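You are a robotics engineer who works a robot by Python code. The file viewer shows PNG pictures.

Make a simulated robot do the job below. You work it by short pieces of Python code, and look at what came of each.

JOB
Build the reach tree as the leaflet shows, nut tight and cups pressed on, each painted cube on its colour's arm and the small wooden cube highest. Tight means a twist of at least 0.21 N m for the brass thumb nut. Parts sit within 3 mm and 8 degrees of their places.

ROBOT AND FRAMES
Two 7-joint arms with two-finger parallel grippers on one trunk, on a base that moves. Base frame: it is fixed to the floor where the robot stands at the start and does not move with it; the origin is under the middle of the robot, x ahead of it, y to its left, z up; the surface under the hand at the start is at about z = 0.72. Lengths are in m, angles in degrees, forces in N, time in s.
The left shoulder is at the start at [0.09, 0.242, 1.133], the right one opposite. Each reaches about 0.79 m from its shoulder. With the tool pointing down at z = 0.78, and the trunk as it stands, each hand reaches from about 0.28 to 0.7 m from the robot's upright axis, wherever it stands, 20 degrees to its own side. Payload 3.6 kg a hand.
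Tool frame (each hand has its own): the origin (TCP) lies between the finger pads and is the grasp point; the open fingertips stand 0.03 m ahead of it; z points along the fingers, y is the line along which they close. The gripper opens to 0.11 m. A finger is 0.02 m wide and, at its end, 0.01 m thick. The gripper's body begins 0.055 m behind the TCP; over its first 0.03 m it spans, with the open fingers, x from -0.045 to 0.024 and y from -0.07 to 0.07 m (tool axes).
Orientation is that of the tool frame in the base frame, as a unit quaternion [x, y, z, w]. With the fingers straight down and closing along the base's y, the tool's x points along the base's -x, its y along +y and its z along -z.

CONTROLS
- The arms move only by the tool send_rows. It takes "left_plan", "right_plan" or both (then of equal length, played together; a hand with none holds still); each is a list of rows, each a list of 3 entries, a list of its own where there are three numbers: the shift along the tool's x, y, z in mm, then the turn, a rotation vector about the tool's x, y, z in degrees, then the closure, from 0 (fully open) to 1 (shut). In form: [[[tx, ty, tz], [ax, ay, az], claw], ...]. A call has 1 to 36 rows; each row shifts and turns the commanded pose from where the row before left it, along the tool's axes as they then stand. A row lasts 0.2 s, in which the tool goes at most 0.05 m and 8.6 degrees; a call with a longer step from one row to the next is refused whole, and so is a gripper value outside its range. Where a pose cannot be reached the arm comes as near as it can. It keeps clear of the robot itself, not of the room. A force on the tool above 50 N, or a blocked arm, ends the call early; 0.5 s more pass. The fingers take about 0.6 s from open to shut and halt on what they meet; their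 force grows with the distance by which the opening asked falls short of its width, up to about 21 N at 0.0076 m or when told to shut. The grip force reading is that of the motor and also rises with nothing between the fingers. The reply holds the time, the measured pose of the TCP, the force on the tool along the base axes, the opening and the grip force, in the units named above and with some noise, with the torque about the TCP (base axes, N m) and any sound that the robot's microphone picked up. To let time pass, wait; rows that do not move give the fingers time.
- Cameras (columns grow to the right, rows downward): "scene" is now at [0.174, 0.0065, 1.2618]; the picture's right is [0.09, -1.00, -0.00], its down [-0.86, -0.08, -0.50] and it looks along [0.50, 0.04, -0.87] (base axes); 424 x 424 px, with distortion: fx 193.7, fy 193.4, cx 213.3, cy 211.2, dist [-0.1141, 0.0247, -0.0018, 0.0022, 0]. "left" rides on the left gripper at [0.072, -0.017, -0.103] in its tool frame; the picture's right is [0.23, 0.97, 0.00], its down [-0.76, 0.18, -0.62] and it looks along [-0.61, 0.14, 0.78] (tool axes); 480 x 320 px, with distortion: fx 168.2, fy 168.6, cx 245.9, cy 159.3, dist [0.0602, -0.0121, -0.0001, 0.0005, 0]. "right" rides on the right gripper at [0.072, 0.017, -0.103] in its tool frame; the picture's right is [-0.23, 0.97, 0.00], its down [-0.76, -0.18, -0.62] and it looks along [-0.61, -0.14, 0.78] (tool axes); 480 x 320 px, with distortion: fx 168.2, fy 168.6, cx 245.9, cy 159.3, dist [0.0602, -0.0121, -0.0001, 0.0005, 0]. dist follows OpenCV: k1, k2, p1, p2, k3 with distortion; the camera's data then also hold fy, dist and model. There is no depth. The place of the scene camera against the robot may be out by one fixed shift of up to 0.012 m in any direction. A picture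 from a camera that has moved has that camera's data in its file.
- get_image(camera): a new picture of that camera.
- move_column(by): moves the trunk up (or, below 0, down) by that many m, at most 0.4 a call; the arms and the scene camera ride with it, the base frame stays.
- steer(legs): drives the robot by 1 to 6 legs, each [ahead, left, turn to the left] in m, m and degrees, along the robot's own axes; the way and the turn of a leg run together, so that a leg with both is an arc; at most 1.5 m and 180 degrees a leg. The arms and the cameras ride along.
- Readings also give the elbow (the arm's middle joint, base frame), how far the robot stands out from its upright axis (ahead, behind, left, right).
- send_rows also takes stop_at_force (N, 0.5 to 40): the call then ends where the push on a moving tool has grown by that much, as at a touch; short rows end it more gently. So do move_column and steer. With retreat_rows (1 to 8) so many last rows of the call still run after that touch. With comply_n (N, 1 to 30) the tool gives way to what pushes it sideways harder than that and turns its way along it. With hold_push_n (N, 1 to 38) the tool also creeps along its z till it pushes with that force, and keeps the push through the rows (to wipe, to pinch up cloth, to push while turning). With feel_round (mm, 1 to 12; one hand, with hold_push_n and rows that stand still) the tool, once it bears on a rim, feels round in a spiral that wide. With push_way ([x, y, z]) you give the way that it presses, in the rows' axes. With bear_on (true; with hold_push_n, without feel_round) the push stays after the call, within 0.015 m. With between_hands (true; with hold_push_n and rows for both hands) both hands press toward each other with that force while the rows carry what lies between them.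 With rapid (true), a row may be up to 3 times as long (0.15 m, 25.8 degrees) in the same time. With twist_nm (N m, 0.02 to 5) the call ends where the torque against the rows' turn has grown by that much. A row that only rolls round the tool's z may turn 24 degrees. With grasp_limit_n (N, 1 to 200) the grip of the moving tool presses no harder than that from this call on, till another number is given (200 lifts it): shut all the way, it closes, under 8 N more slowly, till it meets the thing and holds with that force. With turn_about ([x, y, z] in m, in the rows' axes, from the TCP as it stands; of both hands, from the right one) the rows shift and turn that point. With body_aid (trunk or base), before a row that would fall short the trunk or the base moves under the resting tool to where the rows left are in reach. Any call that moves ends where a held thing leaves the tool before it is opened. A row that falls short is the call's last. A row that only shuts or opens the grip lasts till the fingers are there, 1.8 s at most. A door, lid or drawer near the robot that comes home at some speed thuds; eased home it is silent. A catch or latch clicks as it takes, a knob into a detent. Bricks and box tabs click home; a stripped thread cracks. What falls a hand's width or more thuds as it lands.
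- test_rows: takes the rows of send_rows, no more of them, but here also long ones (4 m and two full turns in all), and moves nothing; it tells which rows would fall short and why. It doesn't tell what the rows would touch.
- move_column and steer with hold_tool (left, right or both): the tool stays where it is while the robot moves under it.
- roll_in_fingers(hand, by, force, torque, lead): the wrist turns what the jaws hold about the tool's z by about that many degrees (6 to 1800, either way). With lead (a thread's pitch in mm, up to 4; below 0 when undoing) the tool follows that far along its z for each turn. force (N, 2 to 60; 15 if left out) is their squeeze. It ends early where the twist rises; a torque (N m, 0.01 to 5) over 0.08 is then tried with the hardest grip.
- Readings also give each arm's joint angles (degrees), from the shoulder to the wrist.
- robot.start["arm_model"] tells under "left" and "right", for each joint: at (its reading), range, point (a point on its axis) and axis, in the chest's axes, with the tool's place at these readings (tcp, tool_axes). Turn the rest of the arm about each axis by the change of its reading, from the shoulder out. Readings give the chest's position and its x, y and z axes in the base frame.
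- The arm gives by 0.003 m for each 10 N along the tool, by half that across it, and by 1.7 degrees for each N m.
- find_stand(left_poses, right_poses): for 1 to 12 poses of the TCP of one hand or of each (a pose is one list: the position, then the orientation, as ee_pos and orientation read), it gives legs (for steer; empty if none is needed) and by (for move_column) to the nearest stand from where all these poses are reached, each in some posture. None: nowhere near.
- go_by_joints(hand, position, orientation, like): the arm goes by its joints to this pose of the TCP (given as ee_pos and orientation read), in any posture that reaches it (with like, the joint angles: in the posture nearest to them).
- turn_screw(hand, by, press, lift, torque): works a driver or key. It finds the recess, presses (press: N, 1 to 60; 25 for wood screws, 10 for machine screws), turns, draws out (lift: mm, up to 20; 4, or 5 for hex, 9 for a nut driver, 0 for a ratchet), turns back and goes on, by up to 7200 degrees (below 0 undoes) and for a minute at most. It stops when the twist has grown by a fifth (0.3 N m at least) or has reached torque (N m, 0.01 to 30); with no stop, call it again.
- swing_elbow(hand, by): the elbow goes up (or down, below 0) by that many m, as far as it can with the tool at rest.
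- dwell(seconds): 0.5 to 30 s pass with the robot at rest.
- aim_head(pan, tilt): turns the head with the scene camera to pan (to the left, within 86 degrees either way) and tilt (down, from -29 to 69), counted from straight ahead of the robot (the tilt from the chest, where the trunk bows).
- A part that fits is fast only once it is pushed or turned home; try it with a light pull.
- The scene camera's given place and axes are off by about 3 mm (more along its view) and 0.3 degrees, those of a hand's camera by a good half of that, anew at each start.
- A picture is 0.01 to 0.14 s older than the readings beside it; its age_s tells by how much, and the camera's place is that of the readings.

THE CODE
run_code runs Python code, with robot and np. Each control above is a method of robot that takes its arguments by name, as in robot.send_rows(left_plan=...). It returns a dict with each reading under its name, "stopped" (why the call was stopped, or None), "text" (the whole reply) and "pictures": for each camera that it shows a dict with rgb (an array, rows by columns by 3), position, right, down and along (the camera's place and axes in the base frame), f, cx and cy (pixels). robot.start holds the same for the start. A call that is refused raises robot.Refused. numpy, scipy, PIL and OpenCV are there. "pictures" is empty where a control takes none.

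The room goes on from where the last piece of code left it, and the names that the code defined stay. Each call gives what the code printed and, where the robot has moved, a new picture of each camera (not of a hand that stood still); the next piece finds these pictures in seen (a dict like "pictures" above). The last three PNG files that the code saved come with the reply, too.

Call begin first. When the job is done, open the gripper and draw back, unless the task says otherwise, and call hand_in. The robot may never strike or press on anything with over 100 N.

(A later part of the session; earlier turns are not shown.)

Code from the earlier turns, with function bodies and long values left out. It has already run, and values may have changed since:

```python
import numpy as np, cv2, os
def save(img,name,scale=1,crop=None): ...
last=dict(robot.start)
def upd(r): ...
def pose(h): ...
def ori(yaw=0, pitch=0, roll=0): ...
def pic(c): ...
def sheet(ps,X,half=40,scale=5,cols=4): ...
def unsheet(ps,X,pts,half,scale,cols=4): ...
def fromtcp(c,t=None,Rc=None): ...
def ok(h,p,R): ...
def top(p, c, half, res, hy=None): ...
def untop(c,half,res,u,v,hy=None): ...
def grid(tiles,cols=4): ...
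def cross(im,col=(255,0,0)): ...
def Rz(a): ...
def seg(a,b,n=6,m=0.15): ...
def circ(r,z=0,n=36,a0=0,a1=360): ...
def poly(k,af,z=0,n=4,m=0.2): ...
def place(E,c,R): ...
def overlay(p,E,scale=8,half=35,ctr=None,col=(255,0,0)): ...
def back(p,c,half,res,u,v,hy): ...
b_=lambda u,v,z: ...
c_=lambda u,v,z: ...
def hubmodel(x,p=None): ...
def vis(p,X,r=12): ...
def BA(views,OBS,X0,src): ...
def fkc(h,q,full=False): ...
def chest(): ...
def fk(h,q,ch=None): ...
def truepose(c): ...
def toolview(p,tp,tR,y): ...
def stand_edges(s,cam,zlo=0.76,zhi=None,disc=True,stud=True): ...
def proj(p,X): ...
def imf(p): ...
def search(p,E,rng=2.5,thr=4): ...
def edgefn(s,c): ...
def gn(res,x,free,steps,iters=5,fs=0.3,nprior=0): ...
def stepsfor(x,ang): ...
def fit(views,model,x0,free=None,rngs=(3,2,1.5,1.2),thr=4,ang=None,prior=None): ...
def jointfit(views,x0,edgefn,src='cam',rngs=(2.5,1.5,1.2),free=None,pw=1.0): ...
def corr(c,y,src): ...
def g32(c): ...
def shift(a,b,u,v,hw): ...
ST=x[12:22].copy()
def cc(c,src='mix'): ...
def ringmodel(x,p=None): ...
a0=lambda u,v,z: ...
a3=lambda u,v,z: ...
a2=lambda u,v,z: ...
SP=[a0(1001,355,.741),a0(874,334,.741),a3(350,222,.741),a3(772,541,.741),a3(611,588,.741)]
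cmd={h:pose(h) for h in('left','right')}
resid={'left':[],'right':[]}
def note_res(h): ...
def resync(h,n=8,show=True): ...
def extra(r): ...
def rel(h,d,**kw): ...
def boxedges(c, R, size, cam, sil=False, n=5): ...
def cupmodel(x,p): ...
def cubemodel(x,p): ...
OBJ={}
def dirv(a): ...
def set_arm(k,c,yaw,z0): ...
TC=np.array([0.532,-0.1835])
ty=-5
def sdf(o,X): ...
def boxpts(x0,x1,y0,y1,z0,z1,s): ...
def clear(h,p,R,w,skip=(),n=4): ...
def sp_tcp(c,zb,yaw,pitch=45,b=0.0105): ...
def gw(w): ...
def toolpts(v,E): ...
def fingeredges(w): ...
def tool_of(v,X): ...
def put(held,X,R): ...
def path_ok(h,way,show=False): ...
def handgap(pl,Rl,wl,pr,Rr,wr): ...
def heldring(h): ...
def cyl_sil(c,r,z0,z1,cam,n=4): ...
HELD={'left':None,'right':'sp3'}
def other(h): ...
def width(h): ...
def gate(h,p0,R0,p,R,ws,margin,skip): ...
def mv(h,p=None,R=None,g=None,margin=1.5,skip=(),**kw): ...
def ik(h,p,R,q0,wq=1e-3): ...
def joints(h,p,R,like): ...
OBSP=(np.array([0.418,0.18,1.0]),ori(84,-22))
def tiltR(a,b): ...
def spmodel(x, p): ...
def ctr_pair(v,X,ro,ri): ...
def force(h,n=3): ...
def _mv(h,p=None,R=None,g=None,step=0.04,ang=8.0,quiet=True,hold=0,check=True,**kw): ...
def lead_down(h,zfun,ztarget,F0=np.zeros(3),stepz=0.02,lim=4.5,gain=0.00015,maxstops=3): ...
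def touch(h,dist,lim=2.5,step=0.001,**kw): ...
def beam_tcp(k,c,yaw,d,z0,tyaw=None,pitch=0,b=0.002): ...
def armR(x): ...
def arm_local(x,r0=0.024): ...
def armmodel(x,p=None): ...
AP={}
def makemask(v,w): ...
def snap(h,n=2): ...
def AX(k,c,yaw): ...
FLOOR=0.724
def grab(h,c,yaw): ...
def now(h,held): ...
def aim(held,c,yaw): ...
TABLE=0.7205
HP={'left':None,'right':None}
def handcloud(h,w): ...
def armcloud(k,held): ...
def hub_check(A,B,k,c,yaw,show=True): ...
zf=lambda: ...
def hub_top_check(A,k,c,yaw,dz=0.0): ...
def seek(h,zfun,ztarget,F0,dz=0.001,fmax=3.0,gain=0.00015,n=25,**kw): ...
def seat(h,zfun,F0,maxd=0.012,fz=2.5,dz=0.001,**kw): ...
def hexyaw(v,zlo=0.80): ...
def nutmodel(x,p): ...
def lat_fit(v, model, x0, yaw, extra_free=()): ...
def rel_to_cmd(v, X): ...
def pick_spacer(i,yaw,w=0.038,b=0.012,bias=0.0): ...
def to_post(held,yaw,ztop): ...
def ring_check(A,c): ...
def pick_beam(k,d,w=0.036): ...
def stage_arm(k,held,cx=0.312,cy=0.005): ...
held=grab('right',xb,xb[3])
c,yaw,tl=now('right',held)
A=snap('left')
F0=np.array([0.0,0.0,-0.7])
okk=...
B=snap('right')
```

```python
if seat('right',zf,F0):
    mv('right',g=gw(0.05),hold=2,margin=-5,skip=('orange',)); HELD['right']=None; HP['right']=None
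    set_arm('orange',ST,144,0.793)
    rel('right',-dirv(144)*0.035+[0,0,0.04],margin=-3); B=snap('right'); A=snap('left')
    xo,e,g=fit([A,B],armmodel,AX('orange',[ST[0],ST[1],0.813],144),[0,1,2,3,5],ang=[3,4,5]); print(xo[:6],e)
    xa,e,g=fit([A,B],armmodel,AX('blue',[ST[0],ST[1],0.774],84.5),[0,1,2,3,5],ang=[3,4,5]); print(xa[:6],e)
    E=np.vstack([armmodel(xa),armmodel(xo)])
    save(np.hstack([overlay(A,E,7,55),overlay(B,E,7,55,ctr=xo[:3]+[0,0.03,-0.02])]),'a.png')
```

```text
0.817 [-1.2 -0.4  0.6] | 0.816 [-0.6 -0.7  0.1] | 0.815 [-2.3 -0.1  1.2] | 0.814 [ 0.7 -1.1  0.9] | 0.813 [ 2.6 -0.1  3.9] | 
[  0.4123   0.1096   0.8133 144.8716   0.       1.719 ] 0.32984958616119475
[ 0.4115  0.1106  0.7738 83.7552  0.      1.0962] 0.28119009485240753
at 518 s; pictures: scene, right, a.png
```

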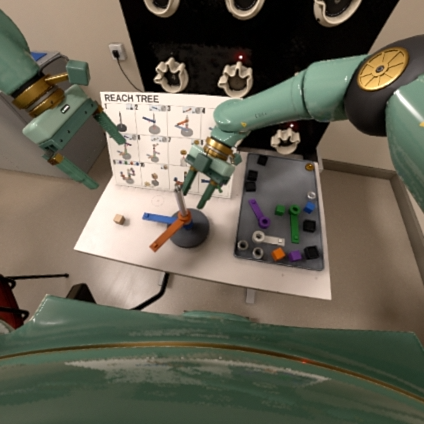

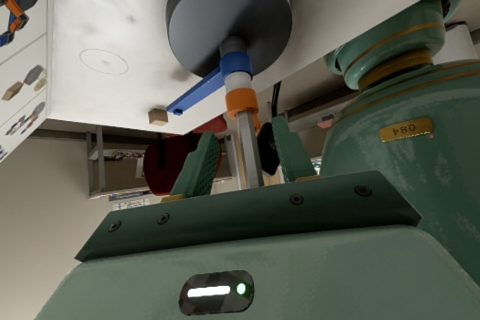

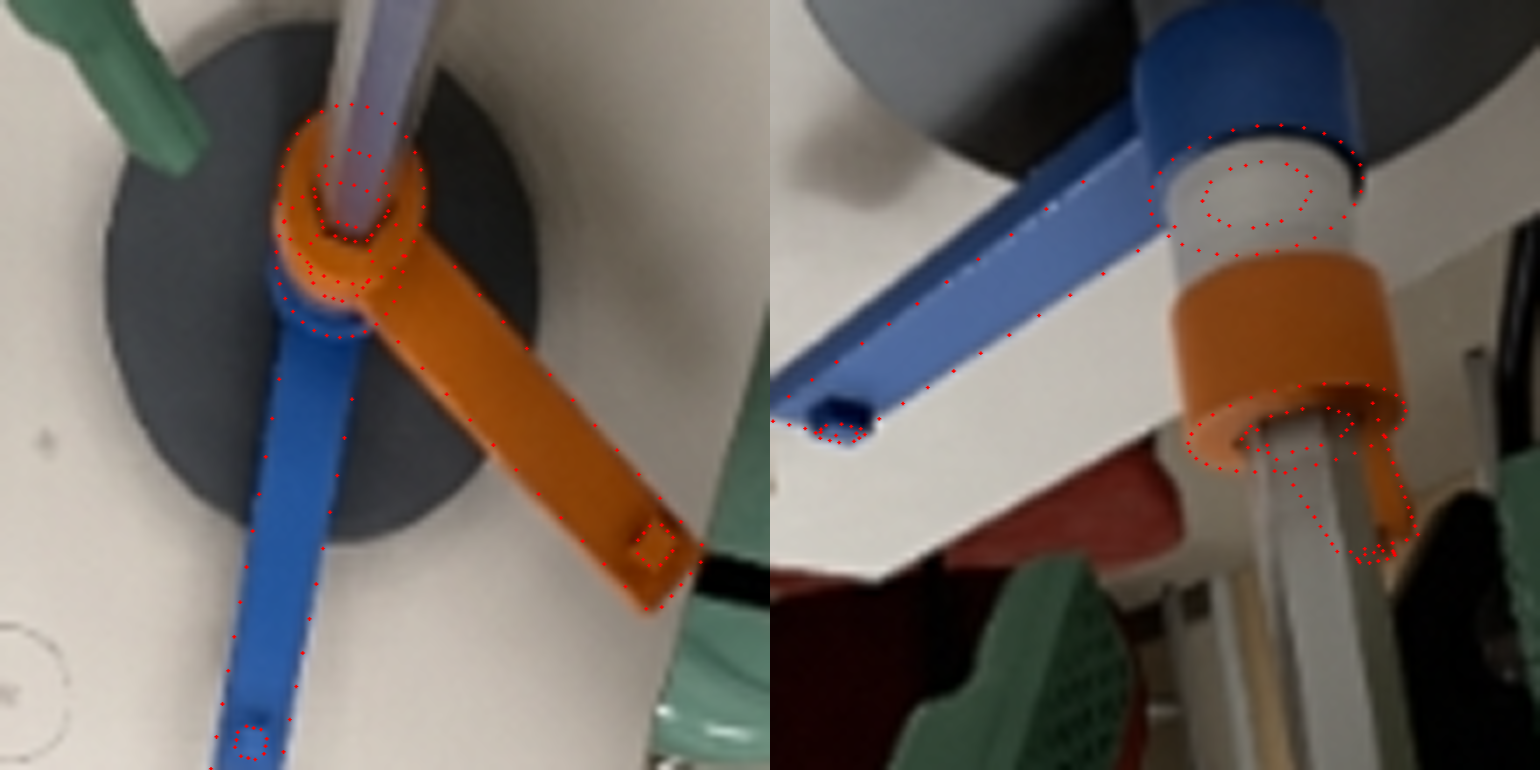

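```python
p,R=sp_tcp(ST,0.93,144); mv('right',p-dirv(144)*0.035,R); mv('right',[0.44,0.03,0.97],ori(110,45)); mv('right',[0.425,0.0,0.95],ori(84,45)); mv('right',[0.45,-0.12,0.95],ori(20,20),g=gw(0.08)); 
mv('right',[0.56,-0.28,0.80],ori(-45,10)); resync('right',3); V1=snap('right',3); print(last['right_joint angles'])
x2,e,g=fit([V1],ringmodel,[*SP[2][:2],0.7418,0.0146,0.0102],[0,1],rngs=(3,2,1.5)); print(x2,e); SP[2]=x2; OBJ['sp2']=[('c',x2[:2],0.0148,FLOOR,0.742)]
im=top(V1,[0.55,-0.28,0.734],0.06,0.00015)
for o in OBJ['rim']:
    for t in np.linspace(-1,1,120):
        X=np.r_[o[1]+Rz(o[2])[:2,:2]@(np.array([o[3],0])*t if o[3]>o[4] else np.array([0,o[4]])*t),0]
        cv2.circle(im,(int((-0.22-X[1])/0.00015),int((0.61-X[0])/0.00015)),2,(255,0,0),-1)
save(im,'a.png')
for yaw in(-90,-75,-60,-50,-40,55,70):
    p,R=sp_tcp(SP[2],FLOOR,yaw,b=0.012)
    print(yaw,clear('right',p,R,0.039,skip=('sp2','floor','table'),n=2),path_ok('right',[(p+[0,0,0.06],R),(p,R)]))
```

```text
resync right 3 [ 2.1  1.4 -0.3] [0.16 0.15 0.19]
[106.9, 37.9, -126.4, 88.3, -114.2, 68.2, -100.6]
[ 0.5623 -0.2854  0.7418  0.0146  0.0102] 0.25043802438016377
-90 [(-5.2, 'fing', 'cube_blue'), (15.3, 'fing', 'rim')] True
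-75 [(-3.1, 'fing', 'cube_blue'), (10.3, 'fing', 'rim')] True
-60 [(-0.2, 'fing', 'cube_blue'), (6.0, 'fing', 'rim')] True
-50 [(3.6, 'fing', 'rim'), (3.9, 'fing', 'cube_blue')] True
-40 [(1.6, 'fing', 'rim'), (7.8, 'fing', 'cube_blue')] True
55 [(-3.6, 'fing', 'cube_blue'), (6.9, 'fing', 'rim')] False
70 [(0.5, 'fing', 'cube_blue'), (10.3, 'fing', 'rim')] False
at 527 s; pictures: scene, right, a.png
```

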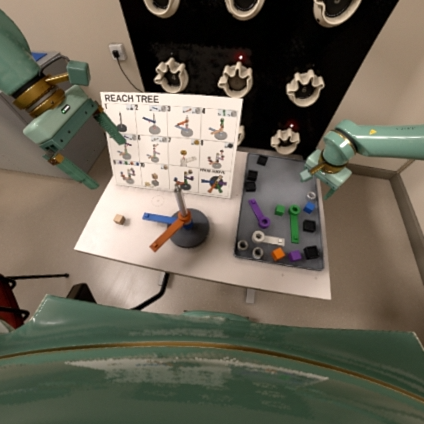

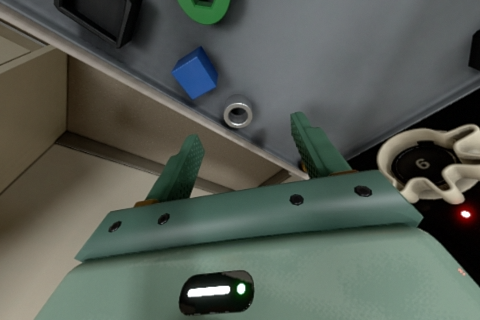

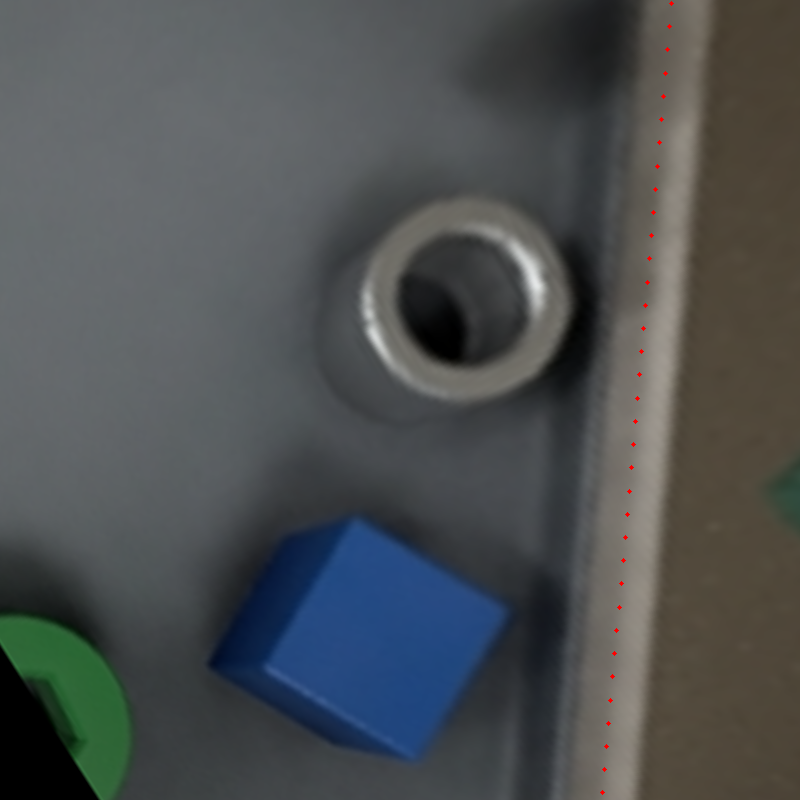

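```python
OBJ['rim']=[('b',TC+dirv(ty)[:2]*s*0.206,ty,0.003,0.128,TABLE,0.735) for s in(-1,1)]+[('b',TC+dirv(ty+90)[:2]*s,ty,0.208,0.003,TABLE,0.735) for s in(-0.1225,0.128)]
def up_tcp(c,ztip,yaw): return np.array([c[0],c[1],ztip+0.03]),ori(yaw,0)
def pick_up_spacer(i,yaw,ztip=0.730,w=0.039):
    key='sp%d'%i; c=np.array([*SP[i][:2],0.7422]); p,R=up_tcp(c,ztip,yaw)
    print(clear('right',p,R,w,(key,'floor','table'),3))
    mv('right',p+[0,0,0.035],R,g=gw(w+0.01),skip=(key,)); resync('right',3); v=snap('right')
    x,e,g=fit([v],ringmodel,[*c,0.0146,0.0102],[0,1],rngs=(3,2,1.5),ang=[]); X=rel_to_cmd(v,x); print(x[:2],X,e); c[:2]=(X[:2]+x[:2])/2
    p,R=up_tcp(c,ztip,yaw); mv('right',p+[0,0,0.018],R,g=gw(w),skip=(key,)); r=mv('right',p,R,skip=(key,),stop_at_force=3.5,step=0.004,margin=0)
    if r['stopped']: return None
    mv('right',g=1.0,hold=2,skip=(key,),quiet=False,margin=0); HELD['right']=key; hd=grab('right',c,yaw); v2=snap('right')
    rel('right',[0,0,0.04],step=0.02,margin=0); v3=snap('right')
    save(np.hstack([overlay(v,ringmodel(x),8,40)]+[cv2.resize(q['rgb'][90:170,215:275],None,fx=8,fy=8,interpolation=cv2.INTER_CUBIC) for q in(v2,v3)]),'a.png'); return hd
held=pick_up_spacer(2,-92)
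if held:
    p,R=aim(held,[0.63,-0.2,0.7422],-92); mv('right',p+[0,0,0.04],R); mv('right',p+[0,0,0.004],hold=1); r=touch('right',0.008); print(now('right',held))
    assert r['stopped']
    mv('right',g=gw(0.05),hold=2,margin=-5); HELD['right']=None; rel('right',[0,0,0.045]); v=snap('right')
    x,e,g=fit([v],ringmodel,[0.63,-0.2,0.7422,0.0146,0.0102],[0,1],rngs=(3,2,1.5),ang=[]); print(x,e); SP[2]=x; OBJ['sp2']=[('c',x[:2],0.0148,FLOOR,0.742)]
    save(overlay(v,ringmodel(x),8,40),'b.png')
```

```text
[(3.0, 'fing', 'cube_blue'), (8.6, 'fing', 'rim'), (40.8, 'fing', 'green')]
resync right 3 [ 0.4 -0.5  0.2] [-0.05 -0.03 -0.06]
[ 0.5636 -0.2859] [ 0.5634 -0.2861  0.7422] 0.3372820776183428
right t 532.5 p [ 0.5621 -0.287   0.7578] yaw/tilt [-91.9   0.2  -0.1] F [-0.2, 0.6, -0.5] T [0.0, 0.0, 0.01] w 0.0279 gf 21.2 stop None
   err [-1.4 -1.  -2.2] [-0.2  0.1  0.1]
right t 538.7 p [ 0.6294 -0.1999  0.7578] yaw/tilt [-91.9   0.2  -0.1] F [0.0, 0.3, 2.0] T [-0.04, -0.01, 0.02] w 0.0279 gf 20.9 stop stopped in row 8 (right hand): the force on the tool changed by as much as was asked; the commanded pose now lies on the row's line, as far along as the tool got
   err [-0.6  0.1  0. ] [-0.2  0.1  0.1]
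touch True [-0.1  0.   1.4] [0.   0.01 0.01]
(array([ 0.63, -0.2 ,  0.74]), np.float64(-92.0), array([0., 0.]))
[ 0.63   -0.1999  0.7422  0.0146  0.0102] 0.3750369983862547
at 542 s; pictures: scene, right, a.png, b.png
```

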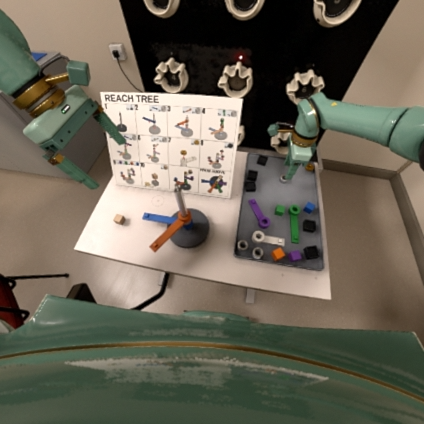

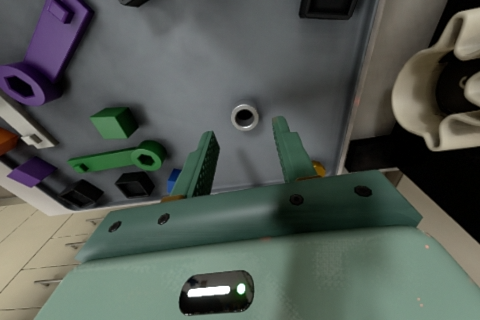

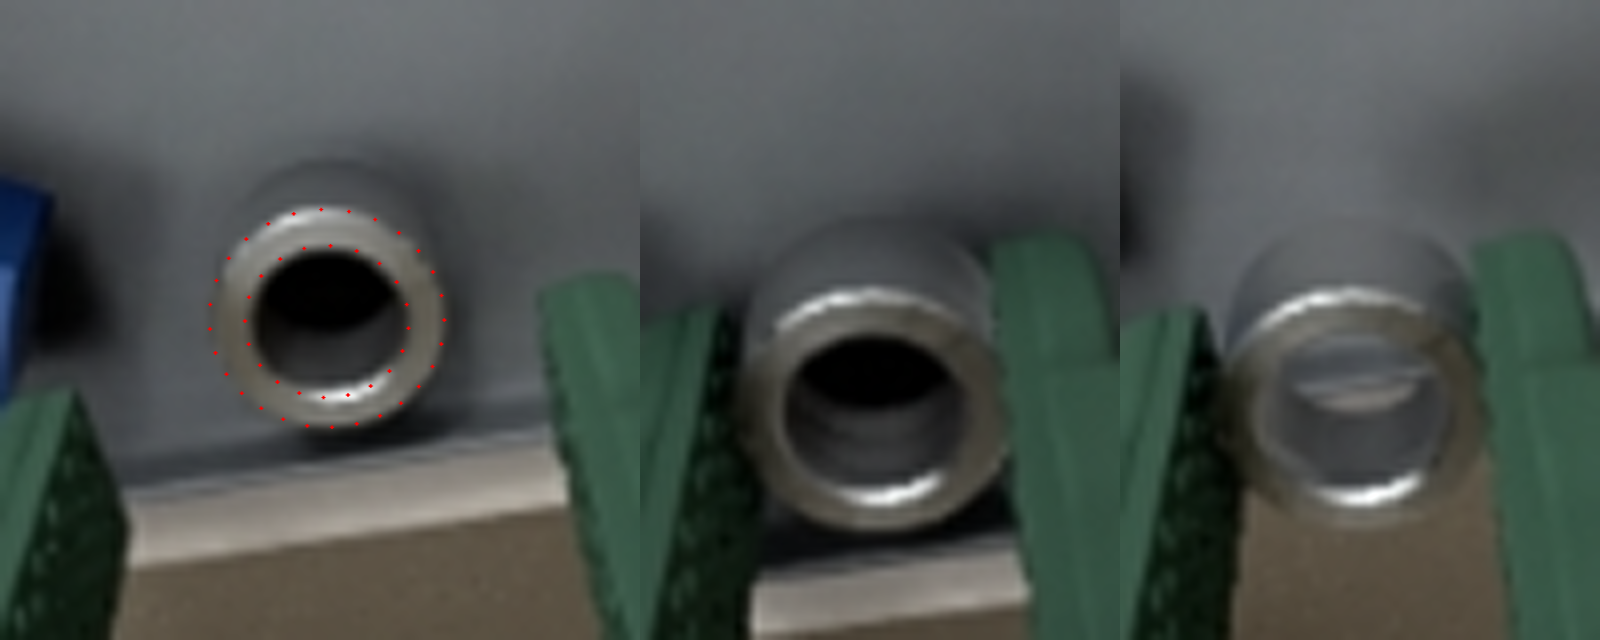

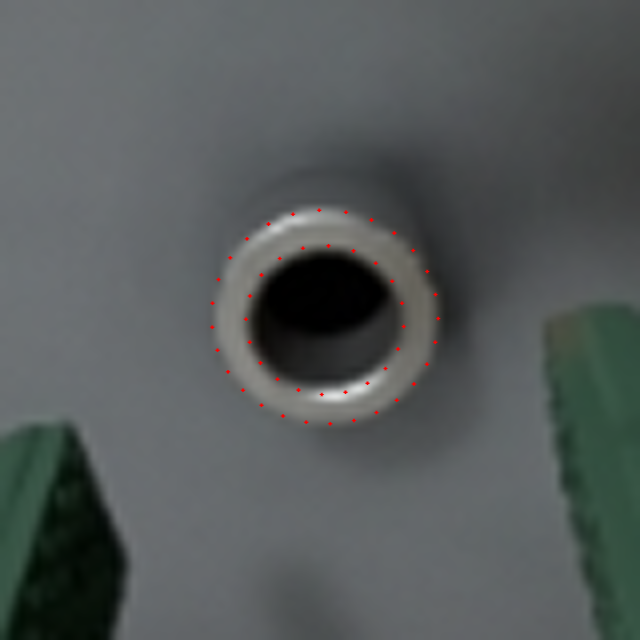

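```python
mv('right',[0.61,-0.2,0.85]); mv('right',[0.6,-0.2,0.85],ori(-8,45)); resync('right',3)
held=pick_spacer(2,-8,w=0.044,b=0.0105); assert held
os.replace('a.png','b.png')
mv('left',[0.418,0.18,1.02],OBSP[1])
rel('right',[0,0,0.05]); rel('right',[0.04,0,0]); to_post(held,82,0.83)
r=rel('right',[0,0,-0.0245],stop_at_force=3,step=0.005); A=snap('left'); d=ring_check(A,now('right',held)[0])
```

```text
resync right 3 [-1.4  0.6  0.5] [-0.19 -0.02  0.17]
right t 546.5 p [ 0.6115 -0.1995  0.8031] yaw/tilt [-7.8 44.4 -0.3] F [-0.4, 0.1, -0.5] T [-0.01, 0.01, 0.02] w 0.0443 gf 0.1 stop None
   err [-4.5 -1.5 19.4] [-0.1  0.6 -0. ]
   >> right hand out of reach, approached as far as the arm can: row 2 (row 2: joint 3, 5 at its end (1 is at the shoulder); short by 0.02 m and 1.0 degrees)
lat [-0.   0.2] 0.4332220116483393 [  3.4   1.1 -12.7]
right t 548.3 p [ 0.6107 -0.1967  0.7907] yaw/tilt [-7.9 43.9 -0.4] F [0.2, 0.3, 0.6] T [0.03, -0.03, -0.01] w 0.0443 gf 0.1 stop None
   err [-5.5 -0.3 19. ] [-0.1  1.1 -0.2]
right t 550.2 p [ 0.6112 -0.1946  0.7794] yaw/tilt [-7.7 43.3 -0.5] F [0.5, 0.0, 0.3] T [0.0, -0.05, -0.04] w 0.0443 gf 0.0 stop None
   err [-5.   1.8 23.7] [-0.1  1.7 -0.1]
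   >> right hand out of reach, approached as far as the arm can: row 5 (row 5: joint 3, 5 at its end (1 is at the shoulder); short by 0.005 m and 1.0 degrees)
right t 551.2 p [ 0.6112 -0.1946  0.7795] yaw/tilt [-7.6 43.3 -0.7] F [-1.0, 0.5, 0.0] T [0.0, 0.0, -0.02] w 0.0 gf 16.4 stop None
   err [-5.   1.8 23.8] [-0.3  1.7 -0.1]
right t 552.7 p [ 0.612  -0.1958  0.7985] yaw/tilt [-7.6 43.3 -0.7] F [0.3, -0.6, -0.3] T [0.0, 0.01, -0.01] w 0.0 gf 16.6 stop None
   err [-4.2  0.6 22.8] [-0.3  1.7 -0.1]
right t 553.6 p [ 0.6113 -0.196   0.8386] yaw/tilt [-7.6 43.3 -0.7] F [0.1, 0.6, -0.2] T [0.02, 0.02, 0.01] w 0.0 gf 16.7 stop None
   err [-4.9  0.4 22.9] [-0.3  1.7 -0.1]
left t 555.1 p [0.4212 0.1777 1.0221] yaw/tilt [ 84.1 -21.9  -0.1] F [-0.2, 0.8, -0.3] T [0.01, -0.01, 0.0] w 0.11 gf 0.2 stop None
   err [ 3.2 -2.3  2.1] [ 0.1 -0.1  0.2]
right t 555.8 p [ 0.6162 -0.1947  0.8891] yaw/tilt [-7.6 43.3 -0.7] F [0.4, 0.3, -0.6] T [-0.01, 0.0, -0.03] w 0.0 gf 16.7 stop None
   err [-0.   1.7 23.4] [-0.3  1.7 -0.1]
right t 556.7 p [ 0.6551 -0.1957  0.8874] yaw/tilt [-7.9 43.6 -0.7] F [0.0, 0.9, -0.3] T [-0.01, -0.02, 0.04] w 0.0 gf 16.8 stop None
   err [-1.1  0.7 21.7] [-0.3  1.5 -0.4]
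right t 557.9 p [ 0.5757 -0.197   0.9889] yaw/tilt [-7.8 43.8 -0.6] F [0.2, -0.1, 0.1] T [-0.02, -0.01, 0.01] w 0.0 gf 16.4 stop None
   err [-0.5 -0.6 23.2] [-0.2  1.2 -0.2]
right t 559.3 p [ 0.482  -0.0798  1.0258] yaw/tilt [29.6 43.5  0.3] F [1.4, -0.1, -0.2] T [0.0, 0.03, -0.02] w 0.0 gf 16.6 stop None
   err [ 2.   0.2 25.8] [-0.5  1.4 -0.2]
right t 561.1 p [0.4132 0.0947 1.0123] yaw/tilt [80.5 44.6  1.6] F [0.0, 0.0, -0.4] T [-0.01, 0.0, 0.0] w 0.0 gf 16.5 stop None
   err [ 2.3 -0.1 28.4] [-0.3  1.2 -0.4]
resync right 4 [ 0.7  0.  24.8] [-0.33  1.31 -0.29]
right t 561.7 p [0.4113 0.0982 0.987 ] yaw/tilt [81.4 45.1  0.6] F [1.0, -0.4, -0.3] T [-0.02, -0.01, 0.0] w 0.0 gf 16.8 stop None
   err [0.4 3.4 3.1] [ 0.2  0.4 -0.2]
[134.6, 10.1, -124.8, 116.7, -100.3, 11.3, -148.4] True
Traceback (most recent call last):
  File "code78", line 7, in <module>
    r=rel('right',[0,0,-0.0245],stop_at_force=3,step=0.005); A=snap('left'); d=ring_check(A,now('right',held)[0])
  File "code26", line 28, in rel
    def rel(h,d,**kw): return mv(h,cmd[h][0]+np.array(d,float),**kw)
                              ~~^^^^^^^^^^^^^^^^^^^^^^^^^^^^^^^^^^^^
  File "code37", line 23, in mv
    gate(h,p0,R0,p,R,ws,margin,tuple(skip)+(HELD[h],))
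    ~~~~^^^^^^^^^^^^^^^^^^^^^^^^^^^^^^^^^^^^^^^^^^^^^^
  File "code37", line 15, in gate
    if c[0]<margin: raise RuntimeError(f'clearance {c} at {pi} {ypr(Ri)} w={w}')
                    ^^^^^^^^^^^^^^^^^^^^^^^^^^^^^^^^^^^^^^^^^^^^^^^^^^^^^^^^^^^^
RuntimeError: clearance (-3.6, 'fing', 'post') at [0.4109 0.0948 0.9594] [82. 45.  0.] w=0.0
at 562 s; pictures: scene, right, left, b.png
```

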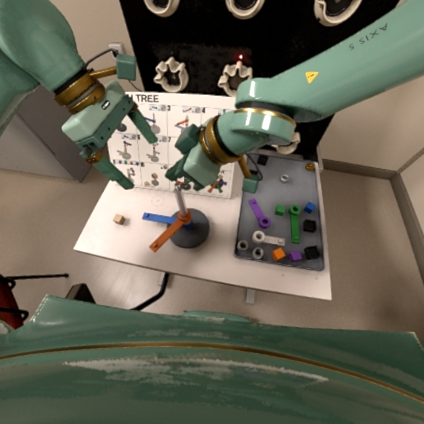

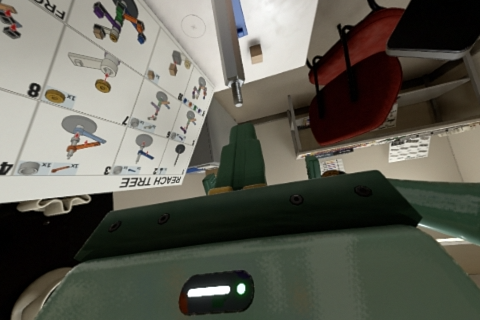

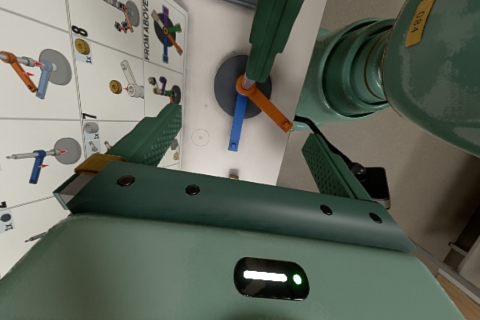

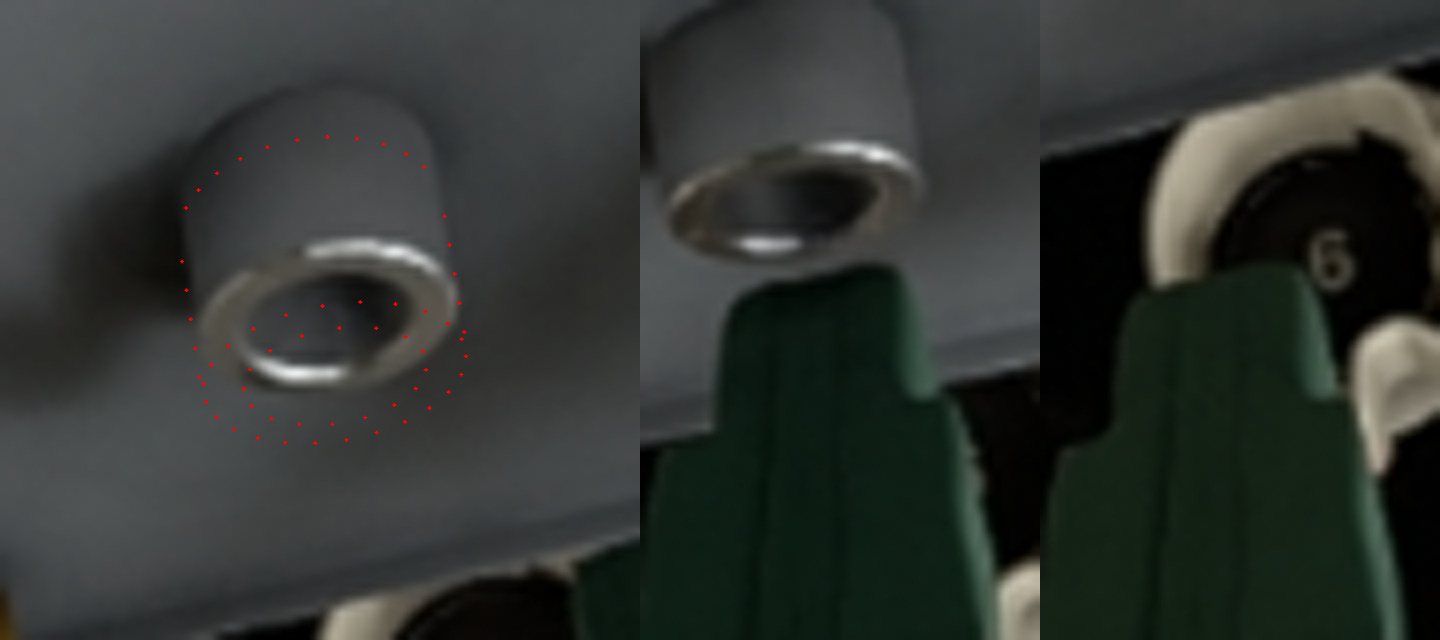

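```python
HELD['right']=None; cmd['right']=pose('right'); resid['right']=[]
__mv=_mv
def _mv(h,*a,**kw):
    r=__mv(h,*a,**kw)
    if 'out of reach' in r['text'] or np.linalg.norm(resid[h][-1][:3])>0.008:
        cmd[h]=pose(h); resid[h]=[]; raise RuntimeError('fell short')
    return r
def elbow(h,by):
    r=upd(robot.swing_elbow(hand=h,by=by)); note_res(h); extra(r); print('elbow',last[h+'_elbow'],last[h+'_joint angles'],np.round(resid[h][-1][:3]*1000,1))
def grasp(h,wmin,wmax,**kw):
    r=mv(h,g=1.0,hold=2,quiet=False,margin=-10,**kw); w=last[h+'_gripper_width']
    if not wmin<w<wmax: raise RuntimeError(f'grip width {w}')
rel('right',[0,-0.04,0.02]); mv('right',[0.48,-0.1,0.98],ori(30,45),g=gw(0.044)); mv('right',[0.58,-0.2,0.87],ori(-8,45)); resync('right',3); print(last['right_joint angles'],last['right_elbow'],last['chest position'])
c=SP[2]
for yaw in(-40,-25,-8,10,25):
    p,R=sp_tcp(c,FLOOR,yaw); print(yaw,[ik('right',p,R,np.array(q)) for q in([90,30,-100,100,-150,70,-110],)], clear('right',p,R,0.044,('sp2','floor','table'),1))
```

```text
Traceback (most recent call last):
  File "code79", line 14, in <module>
    rel('right',[0,-0.04,0.02]); mv('right',[0.48,-0.1,0.98],ori(30,45),g=gw(0.044)); mv('right',[0.58,-0.2,0.87],ori(-8,45)); resync('right',3); print(last['right_joint angles'],last['right_elbow'],last['chest position'])
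                                                                                      ~~^^^^^^^^^^^^^^^^^^^^^^^^^^^^^^^^^^^^^
  File "code37", line 24, in mv
    return _mv(h,p,R,g,**kw)
  File "code79", line 5, in _mv
    r=__mv(h,*a,**kw)
  File "code44", line 8, in _mv
    if 'every row' not in t['text']: raise RuntimeError(t['text'])
                                     ^^^^^^^^^^^^^^^^^^^^^^^^^^^^^
RuntimeError: right hand would fall short: row 4 (row 4: joint 5 at its end (1 is at the shoulder); short by 0.035 m and 8.0 degrees; another posture of the arm reaches the last pose; with body_aid the robot looks for a place from which the rows are in reach)
at 564 s; pictures: scene, right
```

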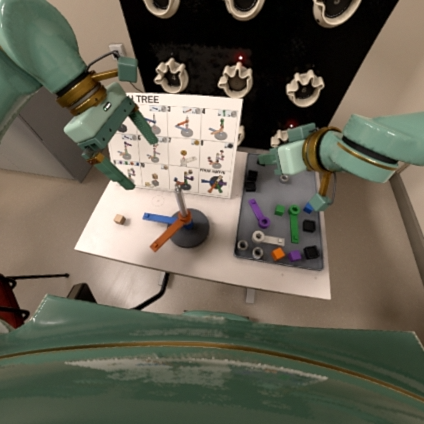

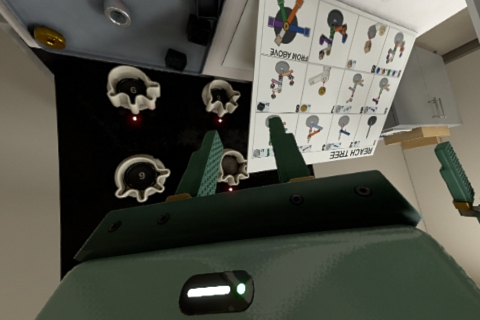

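```python
p,R=np.array([0.46,-0.12,0.98]),ori(55,45); mv('right',p,R); q=np.array(last['right_joint angles']); print(q)
q[4]+=180;q[5]*=-1;q[6]+=180
like,e=ik('right',p,R,np.array([105,40,-100,125,q[4],q[5],q[6]]),wq=0.003); print(like,e)
joints('right',p,R,like); print(last['right_elbow'],last['chest position'])
for yaw in(-25,-8,10,25):
    p,R=sp_tcp(SP[2],FLOOR,yaw); print(yaw,path_ok('right',[(p+[0,0,0.1],R),(p,R)],True),ik('right',p,R,np.array(last['right_joint angles'])), clear('right',p,R,0.044,('sp2','floor','table'),1))
```

```text
[ 133.1   52.4 -131.7  132.4 -122.3   28.9 -148.5]
[ 113.    58.6 -108.   132.7   80.   -44.7   41.3] 0.001
right t 570.1 p [ 0.4589 -0.1183  0.9822] yaw/tilt [55.3 44.8  0.1] F [-0.3, 0.1, -1.5] T [0.0, -0.02, -0.03] w 0.0437 gf 0.1 stop None
[112.9, 59.1, -105.6, 133.5, 82.3, -46.9, 41.0]
[0.2741, -0.4959, 1.1544] [0.0732, -0.0003, 1.1319]
-25 True (array([  79.6,   27.4, -102.9,   85.7,   48.6,  -87.2,  132.3]), 0.001) [(28.4, 'cam', 'purple')]
-8 True (array([ 76.3,  35.3, -98.9,  91.1,  37.5, -71.4, 112.5]), 0.001) [(10.3, 'cam', 'cube_green')]
10 True (array([ 73.8,  41.8, -95.1,  92.1,  33.3, -51. ,  87.4]), 0.001) [(15.5, 'cam', 'green')]
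25 True (array([ 74.5,  44.9, -95.2,  89.1,  41.2, -33.5,  60. ]), 0.001) [(12.8, 'cam', 'cube_blue')]
at 570 s; pictures: scene, right
```

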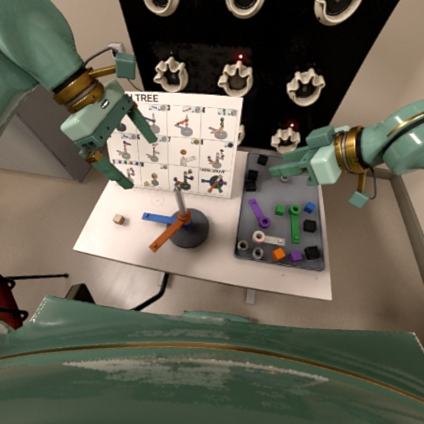

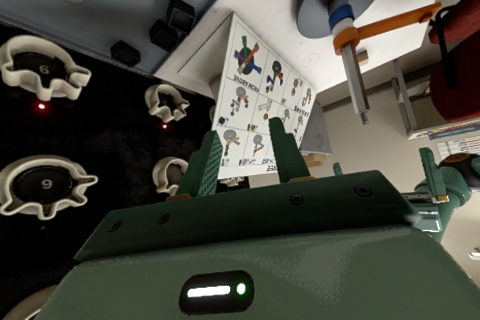

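```python
mv('right',[0.58,-0.2,0.88],ori(10,45)); resync('right',2)
held=pick_spacer(2,10,w=0.044,b=0.0105); assert held and 0.026<last['right_gripper_width']<0.031
os.replace('a.png','b.png')
rel('right',[0.04,0,0.05]); to_post(held,78,0.83)
r=rel('right',[0,0,-0.0245],stop_at_force=3,step=0.005); A=snap('left'); d=ring_check(A,now('right',held)[0])
```

```text
resync right 2 [-0.2  1.1  1.3] [-0.1   0.17  0.12]
right t 572.7 p [ 0.6139 -0.2058  0.7828] yaw/tilt [10.  45.2 -0. ] F [-0.1, 0.5, -0.6] T [0.0, 0.01, 0.0] w 0.0437 gf 0.1 stop None
   err [-2.2 -3.4 -0.9] [ 0.  -0.2 -0.1]
lat [0.6 0. ] 0.40770841335158675 [0.6 2.4 0.5]
right t 576.3 p [ 0.6159 -0.2021  0.7544] yaw/tilt [10.  45.   0.1] F [-0.1, 0.0, -0.5] T [0.03, 0.0, 0.01] w 0.0276 gf 21.1 stop None
   err [ 0.2 -2.  -1.3] [0.  0.  0.1]
right t 578.0 p [ 0.6175 -0.2037  0.7737] yaw/tilt [10.1 45.1 -0.1] F [-0.1, 0.5, 0.8] T [-0.03, -0.02, 0.0] w 0.0276 gf 21.2 stop None
   err [ 1.8 -3.6 -2. ] [-0.  -0.1  0. ]
resync right 4 [-0.5 -1.5 -1.3] [ 0.08 -0.01  0.04]
[106.1, 20.5, -97.2, 118.8, 82.5, -48.6, 43.4] True
ring [0.4105 0.1085 0.9455 0.0143 0.0103] 0.3 stud-ring [0.1 0.3] 0.44 disc-ring [0.1 0.2]
at 587 s; pictures: scene, right, b.png, a.png
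```

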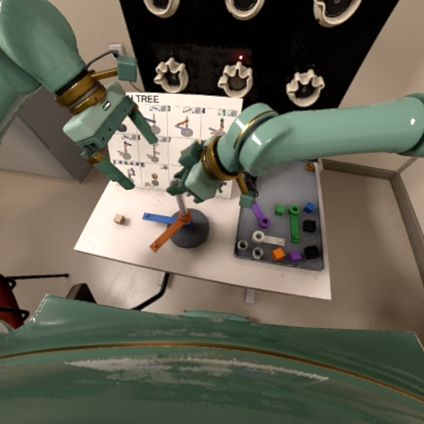

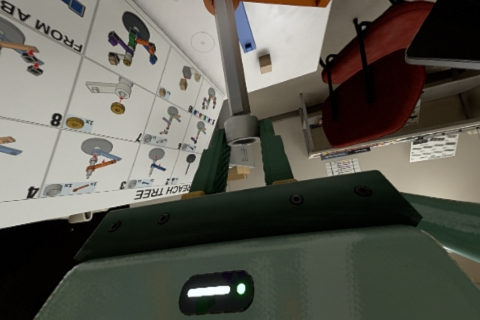

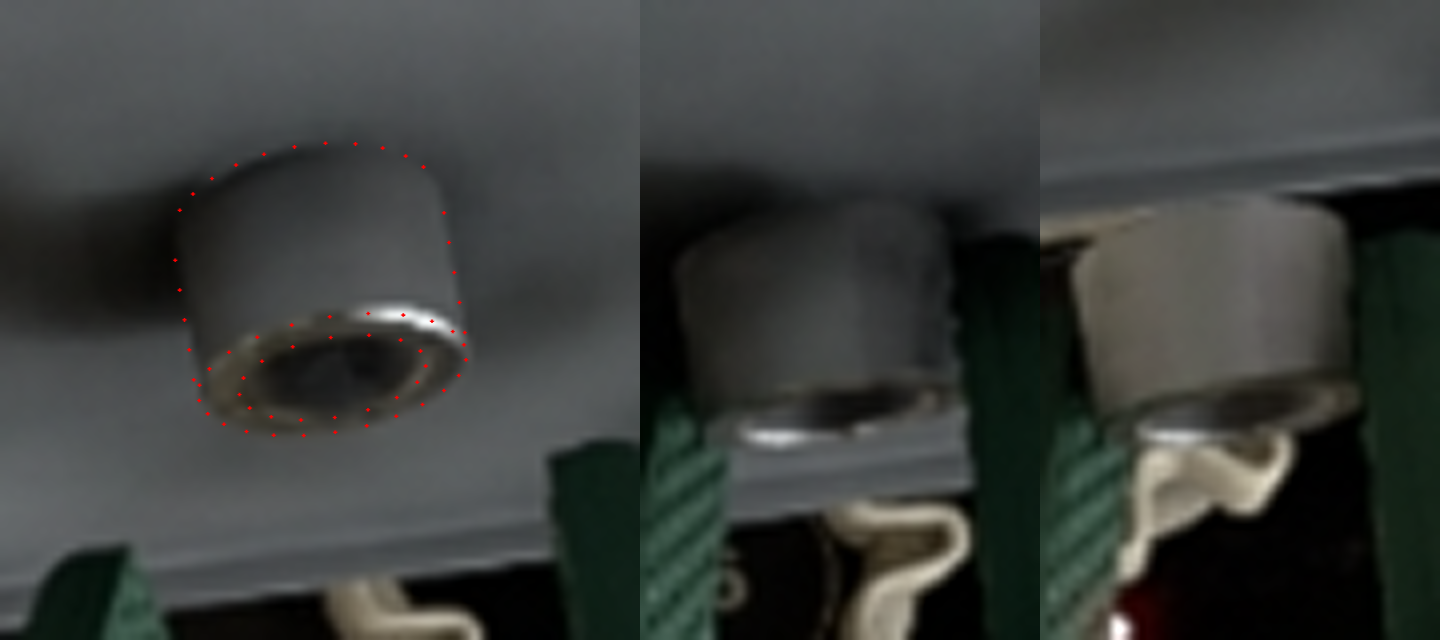

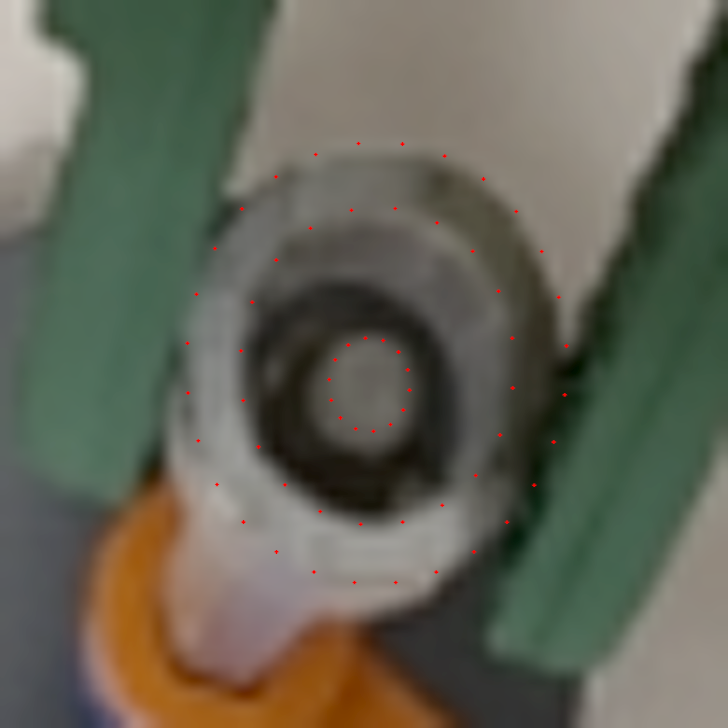

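```python
F0=np.array([0,0,-0.3])
okk=seek('right',zf,0.935,F0,dz=0.002,n=16); print(okk)
if okk: okk=lead_down('right',zf,0.838,F0,stepz=0.02,lim=5,maxstops=5)
if okk and seat('right',zf,F0,fz=2.0):
    mv('right',g=gw(0.046),hold=2,margin=-5); HELD['right']=None; OBJ['sp2']=[('c',ST[:2],0.0148,0.813,0.832)]
    rel('right',-dirv(78)*0.04+[0,0,0.04],margin=-3,skip=('sp2',)); B=snap('right')
    x,u,e=lat_fit(B,spmodel,[ST[0],ST[1],0.832,0,0,0.0148,0.0102,0.0175],78); print(x[:3],e)
    save(overlay(B,spmodel(x,B),8,50),'a.png')
```

```text
0.9455 [410.  95.] [0.  0.  0.1] [-0.01 -0.05  0.01]
0.9435 [410.  95.] [-0.6 -0.3  0.3] [-0.01  0.02  0.  ]
0.9415 [410.  95.] [0.2 0.  1.3] [0.   0.04 0.01]
0.9395 [410.  95.] [-1.  -1.2 -0.4] [-0.02 -0.01  0.  ]
0.9375 [409.8  94.8] [ 0.3 -0.5  0.3] [ 0.    0.02 -0.01]
0.9355 [409.8  94.8] [-1.9 -0.9  0.3] [ 0.02  0.03 -0.03]
0.935 [409.5  94.7] [0.2 0.6 0.3] [ 0.03 -0.01  0.03]
True
0.915 [-1.5 -1.3  1. ] [-0.01  0.02 -0.02]
0.895 [-0.2  0.8  0.3] [-0.01 -0.02  0.02]
0.875 [-1.   1.1 -0.5] [ 0.01  0.01 -0.02]
0.855 [0.3 0.3 0. ] [ 0.02 -0.02  0.02]
0.838 [-0.4 -0.1 -0.6] [-0.01  0.03 -0.01]
0.837 [-0.3 -0.9  0.2] | 0.836 [-0.9  0.  -0.2] | 0.835 [0.8 0.2 0.7] | 0.834 [ 0.3  0.8 -0.2] | 0.833 [-0.6  0.9  0.6] | 0.832 [0.9 0.  1.8] | 0.831 [-0.6  0.5  2.1] | 
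[0.4128 0.1088 0.833 ] 0.302713545592609
at 618 s; pictures: scene, right, a.png
```

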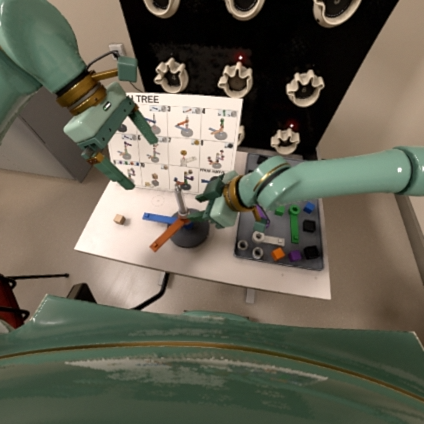

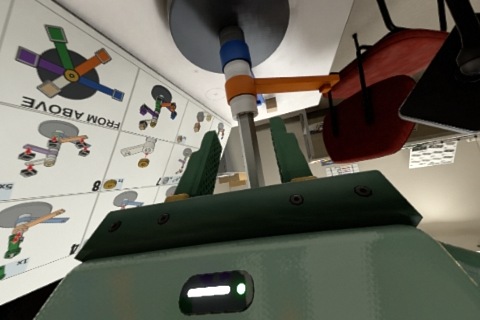

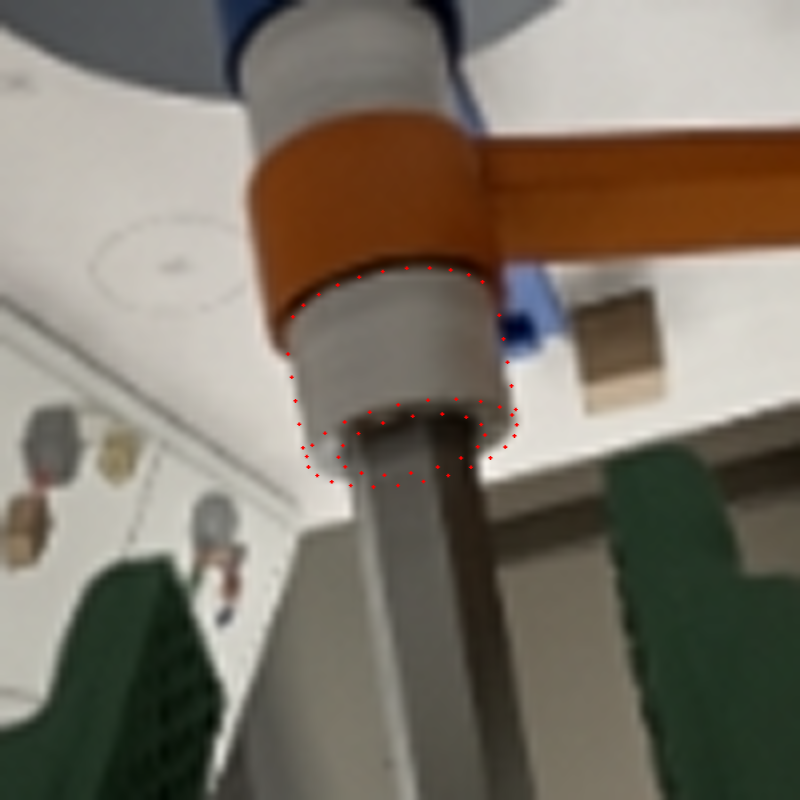

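```python
mv('right',[0.42,-0.03,0.92]); mv('right',[0.45,-0.16,0.90],ori(100,0)); mv('right',[0.457,-0.22,0.86],ori(176.6,0)); print(last['right_joint angles'],last['right_elbow'])
x0=AX('green',[*AP['green'][:2],0.744],AP['green'][3]); p,R=beam_tcp('green',x0,x0[3],0.043,FLOOR,b=0.0015)
print(clear('right',p,R,0.029,('green','floor','table'),3))
p2,R2=beam_tcp('green',ST,204.1,0.043,0.832,b=0.0015)
print(clear('right',p2,R2,0.036,('green',),3))
print(path_ok('right',[(p,R),(p+[0,0,0.23],R),(p2+[0,0,0.13],R2),(p2,R2)],True),ik('right',p2,R2,np.array(last['right_joint angles'])),ik('right',p2+[0,0,0.13],R2,np.array(last['right_joint angles'])))
```

```text
right t 619.0 p [ 0.4217 -0.0281  0.9169] yaw/tilt [78.2 45.2 -0.1] F [-0.8, -1.0, 0.3] T [0.01, 0.01, 0.01] w 0.0456 gf 0.2 stop None
   err [ 1.7  1.9 -3.1] [ 0.2 -0.1  0.1]
[108.7, 47.4, -115.5, 113.7, 110.0, -82.3, -87.1] [0.3194, -0.4548, 1.1483]
[(2.8, 'fing', 'cup3'), (10.5, 'fing', 'cube_green'), (37.4, 'fing', 'cube_blue')]
[(8.9, 'body', 'post'), (21.5, 'fing', 'post'), (22.4, 'fing', 'sp2')]
True (array([ 104.7,   -5.9, -107.9,   96.1,  116.1,  -84.8,  -78.3]), 0.0) (array([122. ,  -3.9, -99.8,  97.4, 136.8, -91.7, -79.6]), 0.0)
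at 623 s; pictures: scene, right
```

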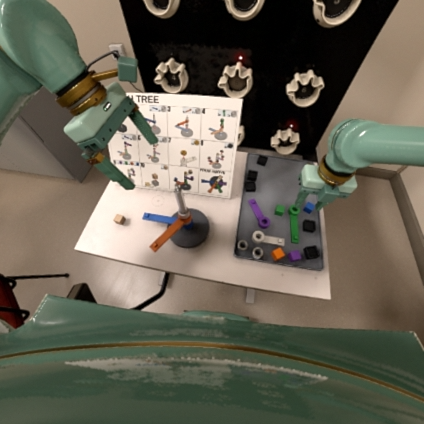

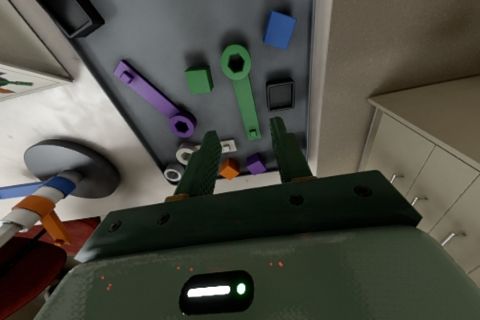

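```python
mv('left',[0.42,0.27,1.0],ori(84,-35))
held=pick_beam('green',0.042,w=0.029); assert held and 0.019<last['right_gripper_width']<0.023
os.replace('a.png','b.png'); HP['right']=armcloud('green',held)
rel('right',[0,0,0.1]); p,R=aim(held,[ST[0],ST[1],0.968],204.1); mv('right',[0.40,-0.06,p[2]],R); mv('right',p,R); resync('right',4); mv('right',p,R,hold=1)
print(last['right_joint angles'])
B=snap('right'); c,yaw,tl=now('right',held)
def own_check(B,k,c,yaw,show='a.png'):
    xa,e1,g=fit([B],armmodel,AX(k,c,yaw),[0,1,2,3],ang=[3,4,5])
    xs,e2,g=fit([B],lambda x,p:place(circ(x[3],0,14),x[:3],0),[xa[0],xa[1],0.942,0.0031],[0,1],rngs=(3,2,1.5),ang=[])
    sA,e3,g=fit([B],lambda s,p:stand_edges(s,p['position'],zhi=0.80,stud=False)[:48],ST,[0,1],rngs=(2,1.5))
    print('hub',xa[:4],round(e1,2),'stud-hub',np.round((xs[:2]-xa[:2])*1000,1),round(e2,2),'disc-hub',np.round((sA[:2]-xa[:2])*1000,1),round(e3,2))
    save(overlay(B,np.vstack([armmodel(xa),place(circ(xs[3],0,14),xs[:3],0),stand_edges(sA,B['position'])[:48]]),10,50,ctr=c),show); return xa
xa=own_check(B,'green',c,yaw)
```

```text
left t 624.3 p [0.4242 0.2704 0.9992] yaw/tilt [ 83.9 -35.1   0.1] F [0.1, 0.2, 0.0] T [-0.01, 0.04, -0.01] w 0.11 gf 0.1 stop None
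   err [ 4.2  0.4 -0.8] [-0.1  0.1 -0.2]
resync right 4 [ 1.1  0.1 -1.8] [ 0.17 -0.07 -0.03]
green [  0.5007  -0.2209   0.744  176.622 ] 0.29306648959114845
[(2.6, 'fing', 'cup3'), (9.0, 'fing', 'cube_green')]
right t 629.5 p [ 0.458  -0.2176  0.7544] yaw/tilt [176.4  -0.    0.3] F [0.8, -0.6, 0.0] T [0.02, 0.02, 0.01] w 0.0209 gf 21.4 stop None
   err [-0.5  1.  -1.1] [-0.3  0.  -0.2]
resync right 4 [-1.4  1.6 -0.1] [-0.32  0.03 -0.16]
[121.8, -4.1, -101.8, 97.8, 135.4, -89.2, -80.5]
hub [   0.4145    0.1077    0.9671 -156.4727] 0.21 stud-hub [0.8 0.9] 0.29 disc-hub [-1.7  0.7] 0.14
at 636 s; pictures: scene, right, left, b.png, a.png
```

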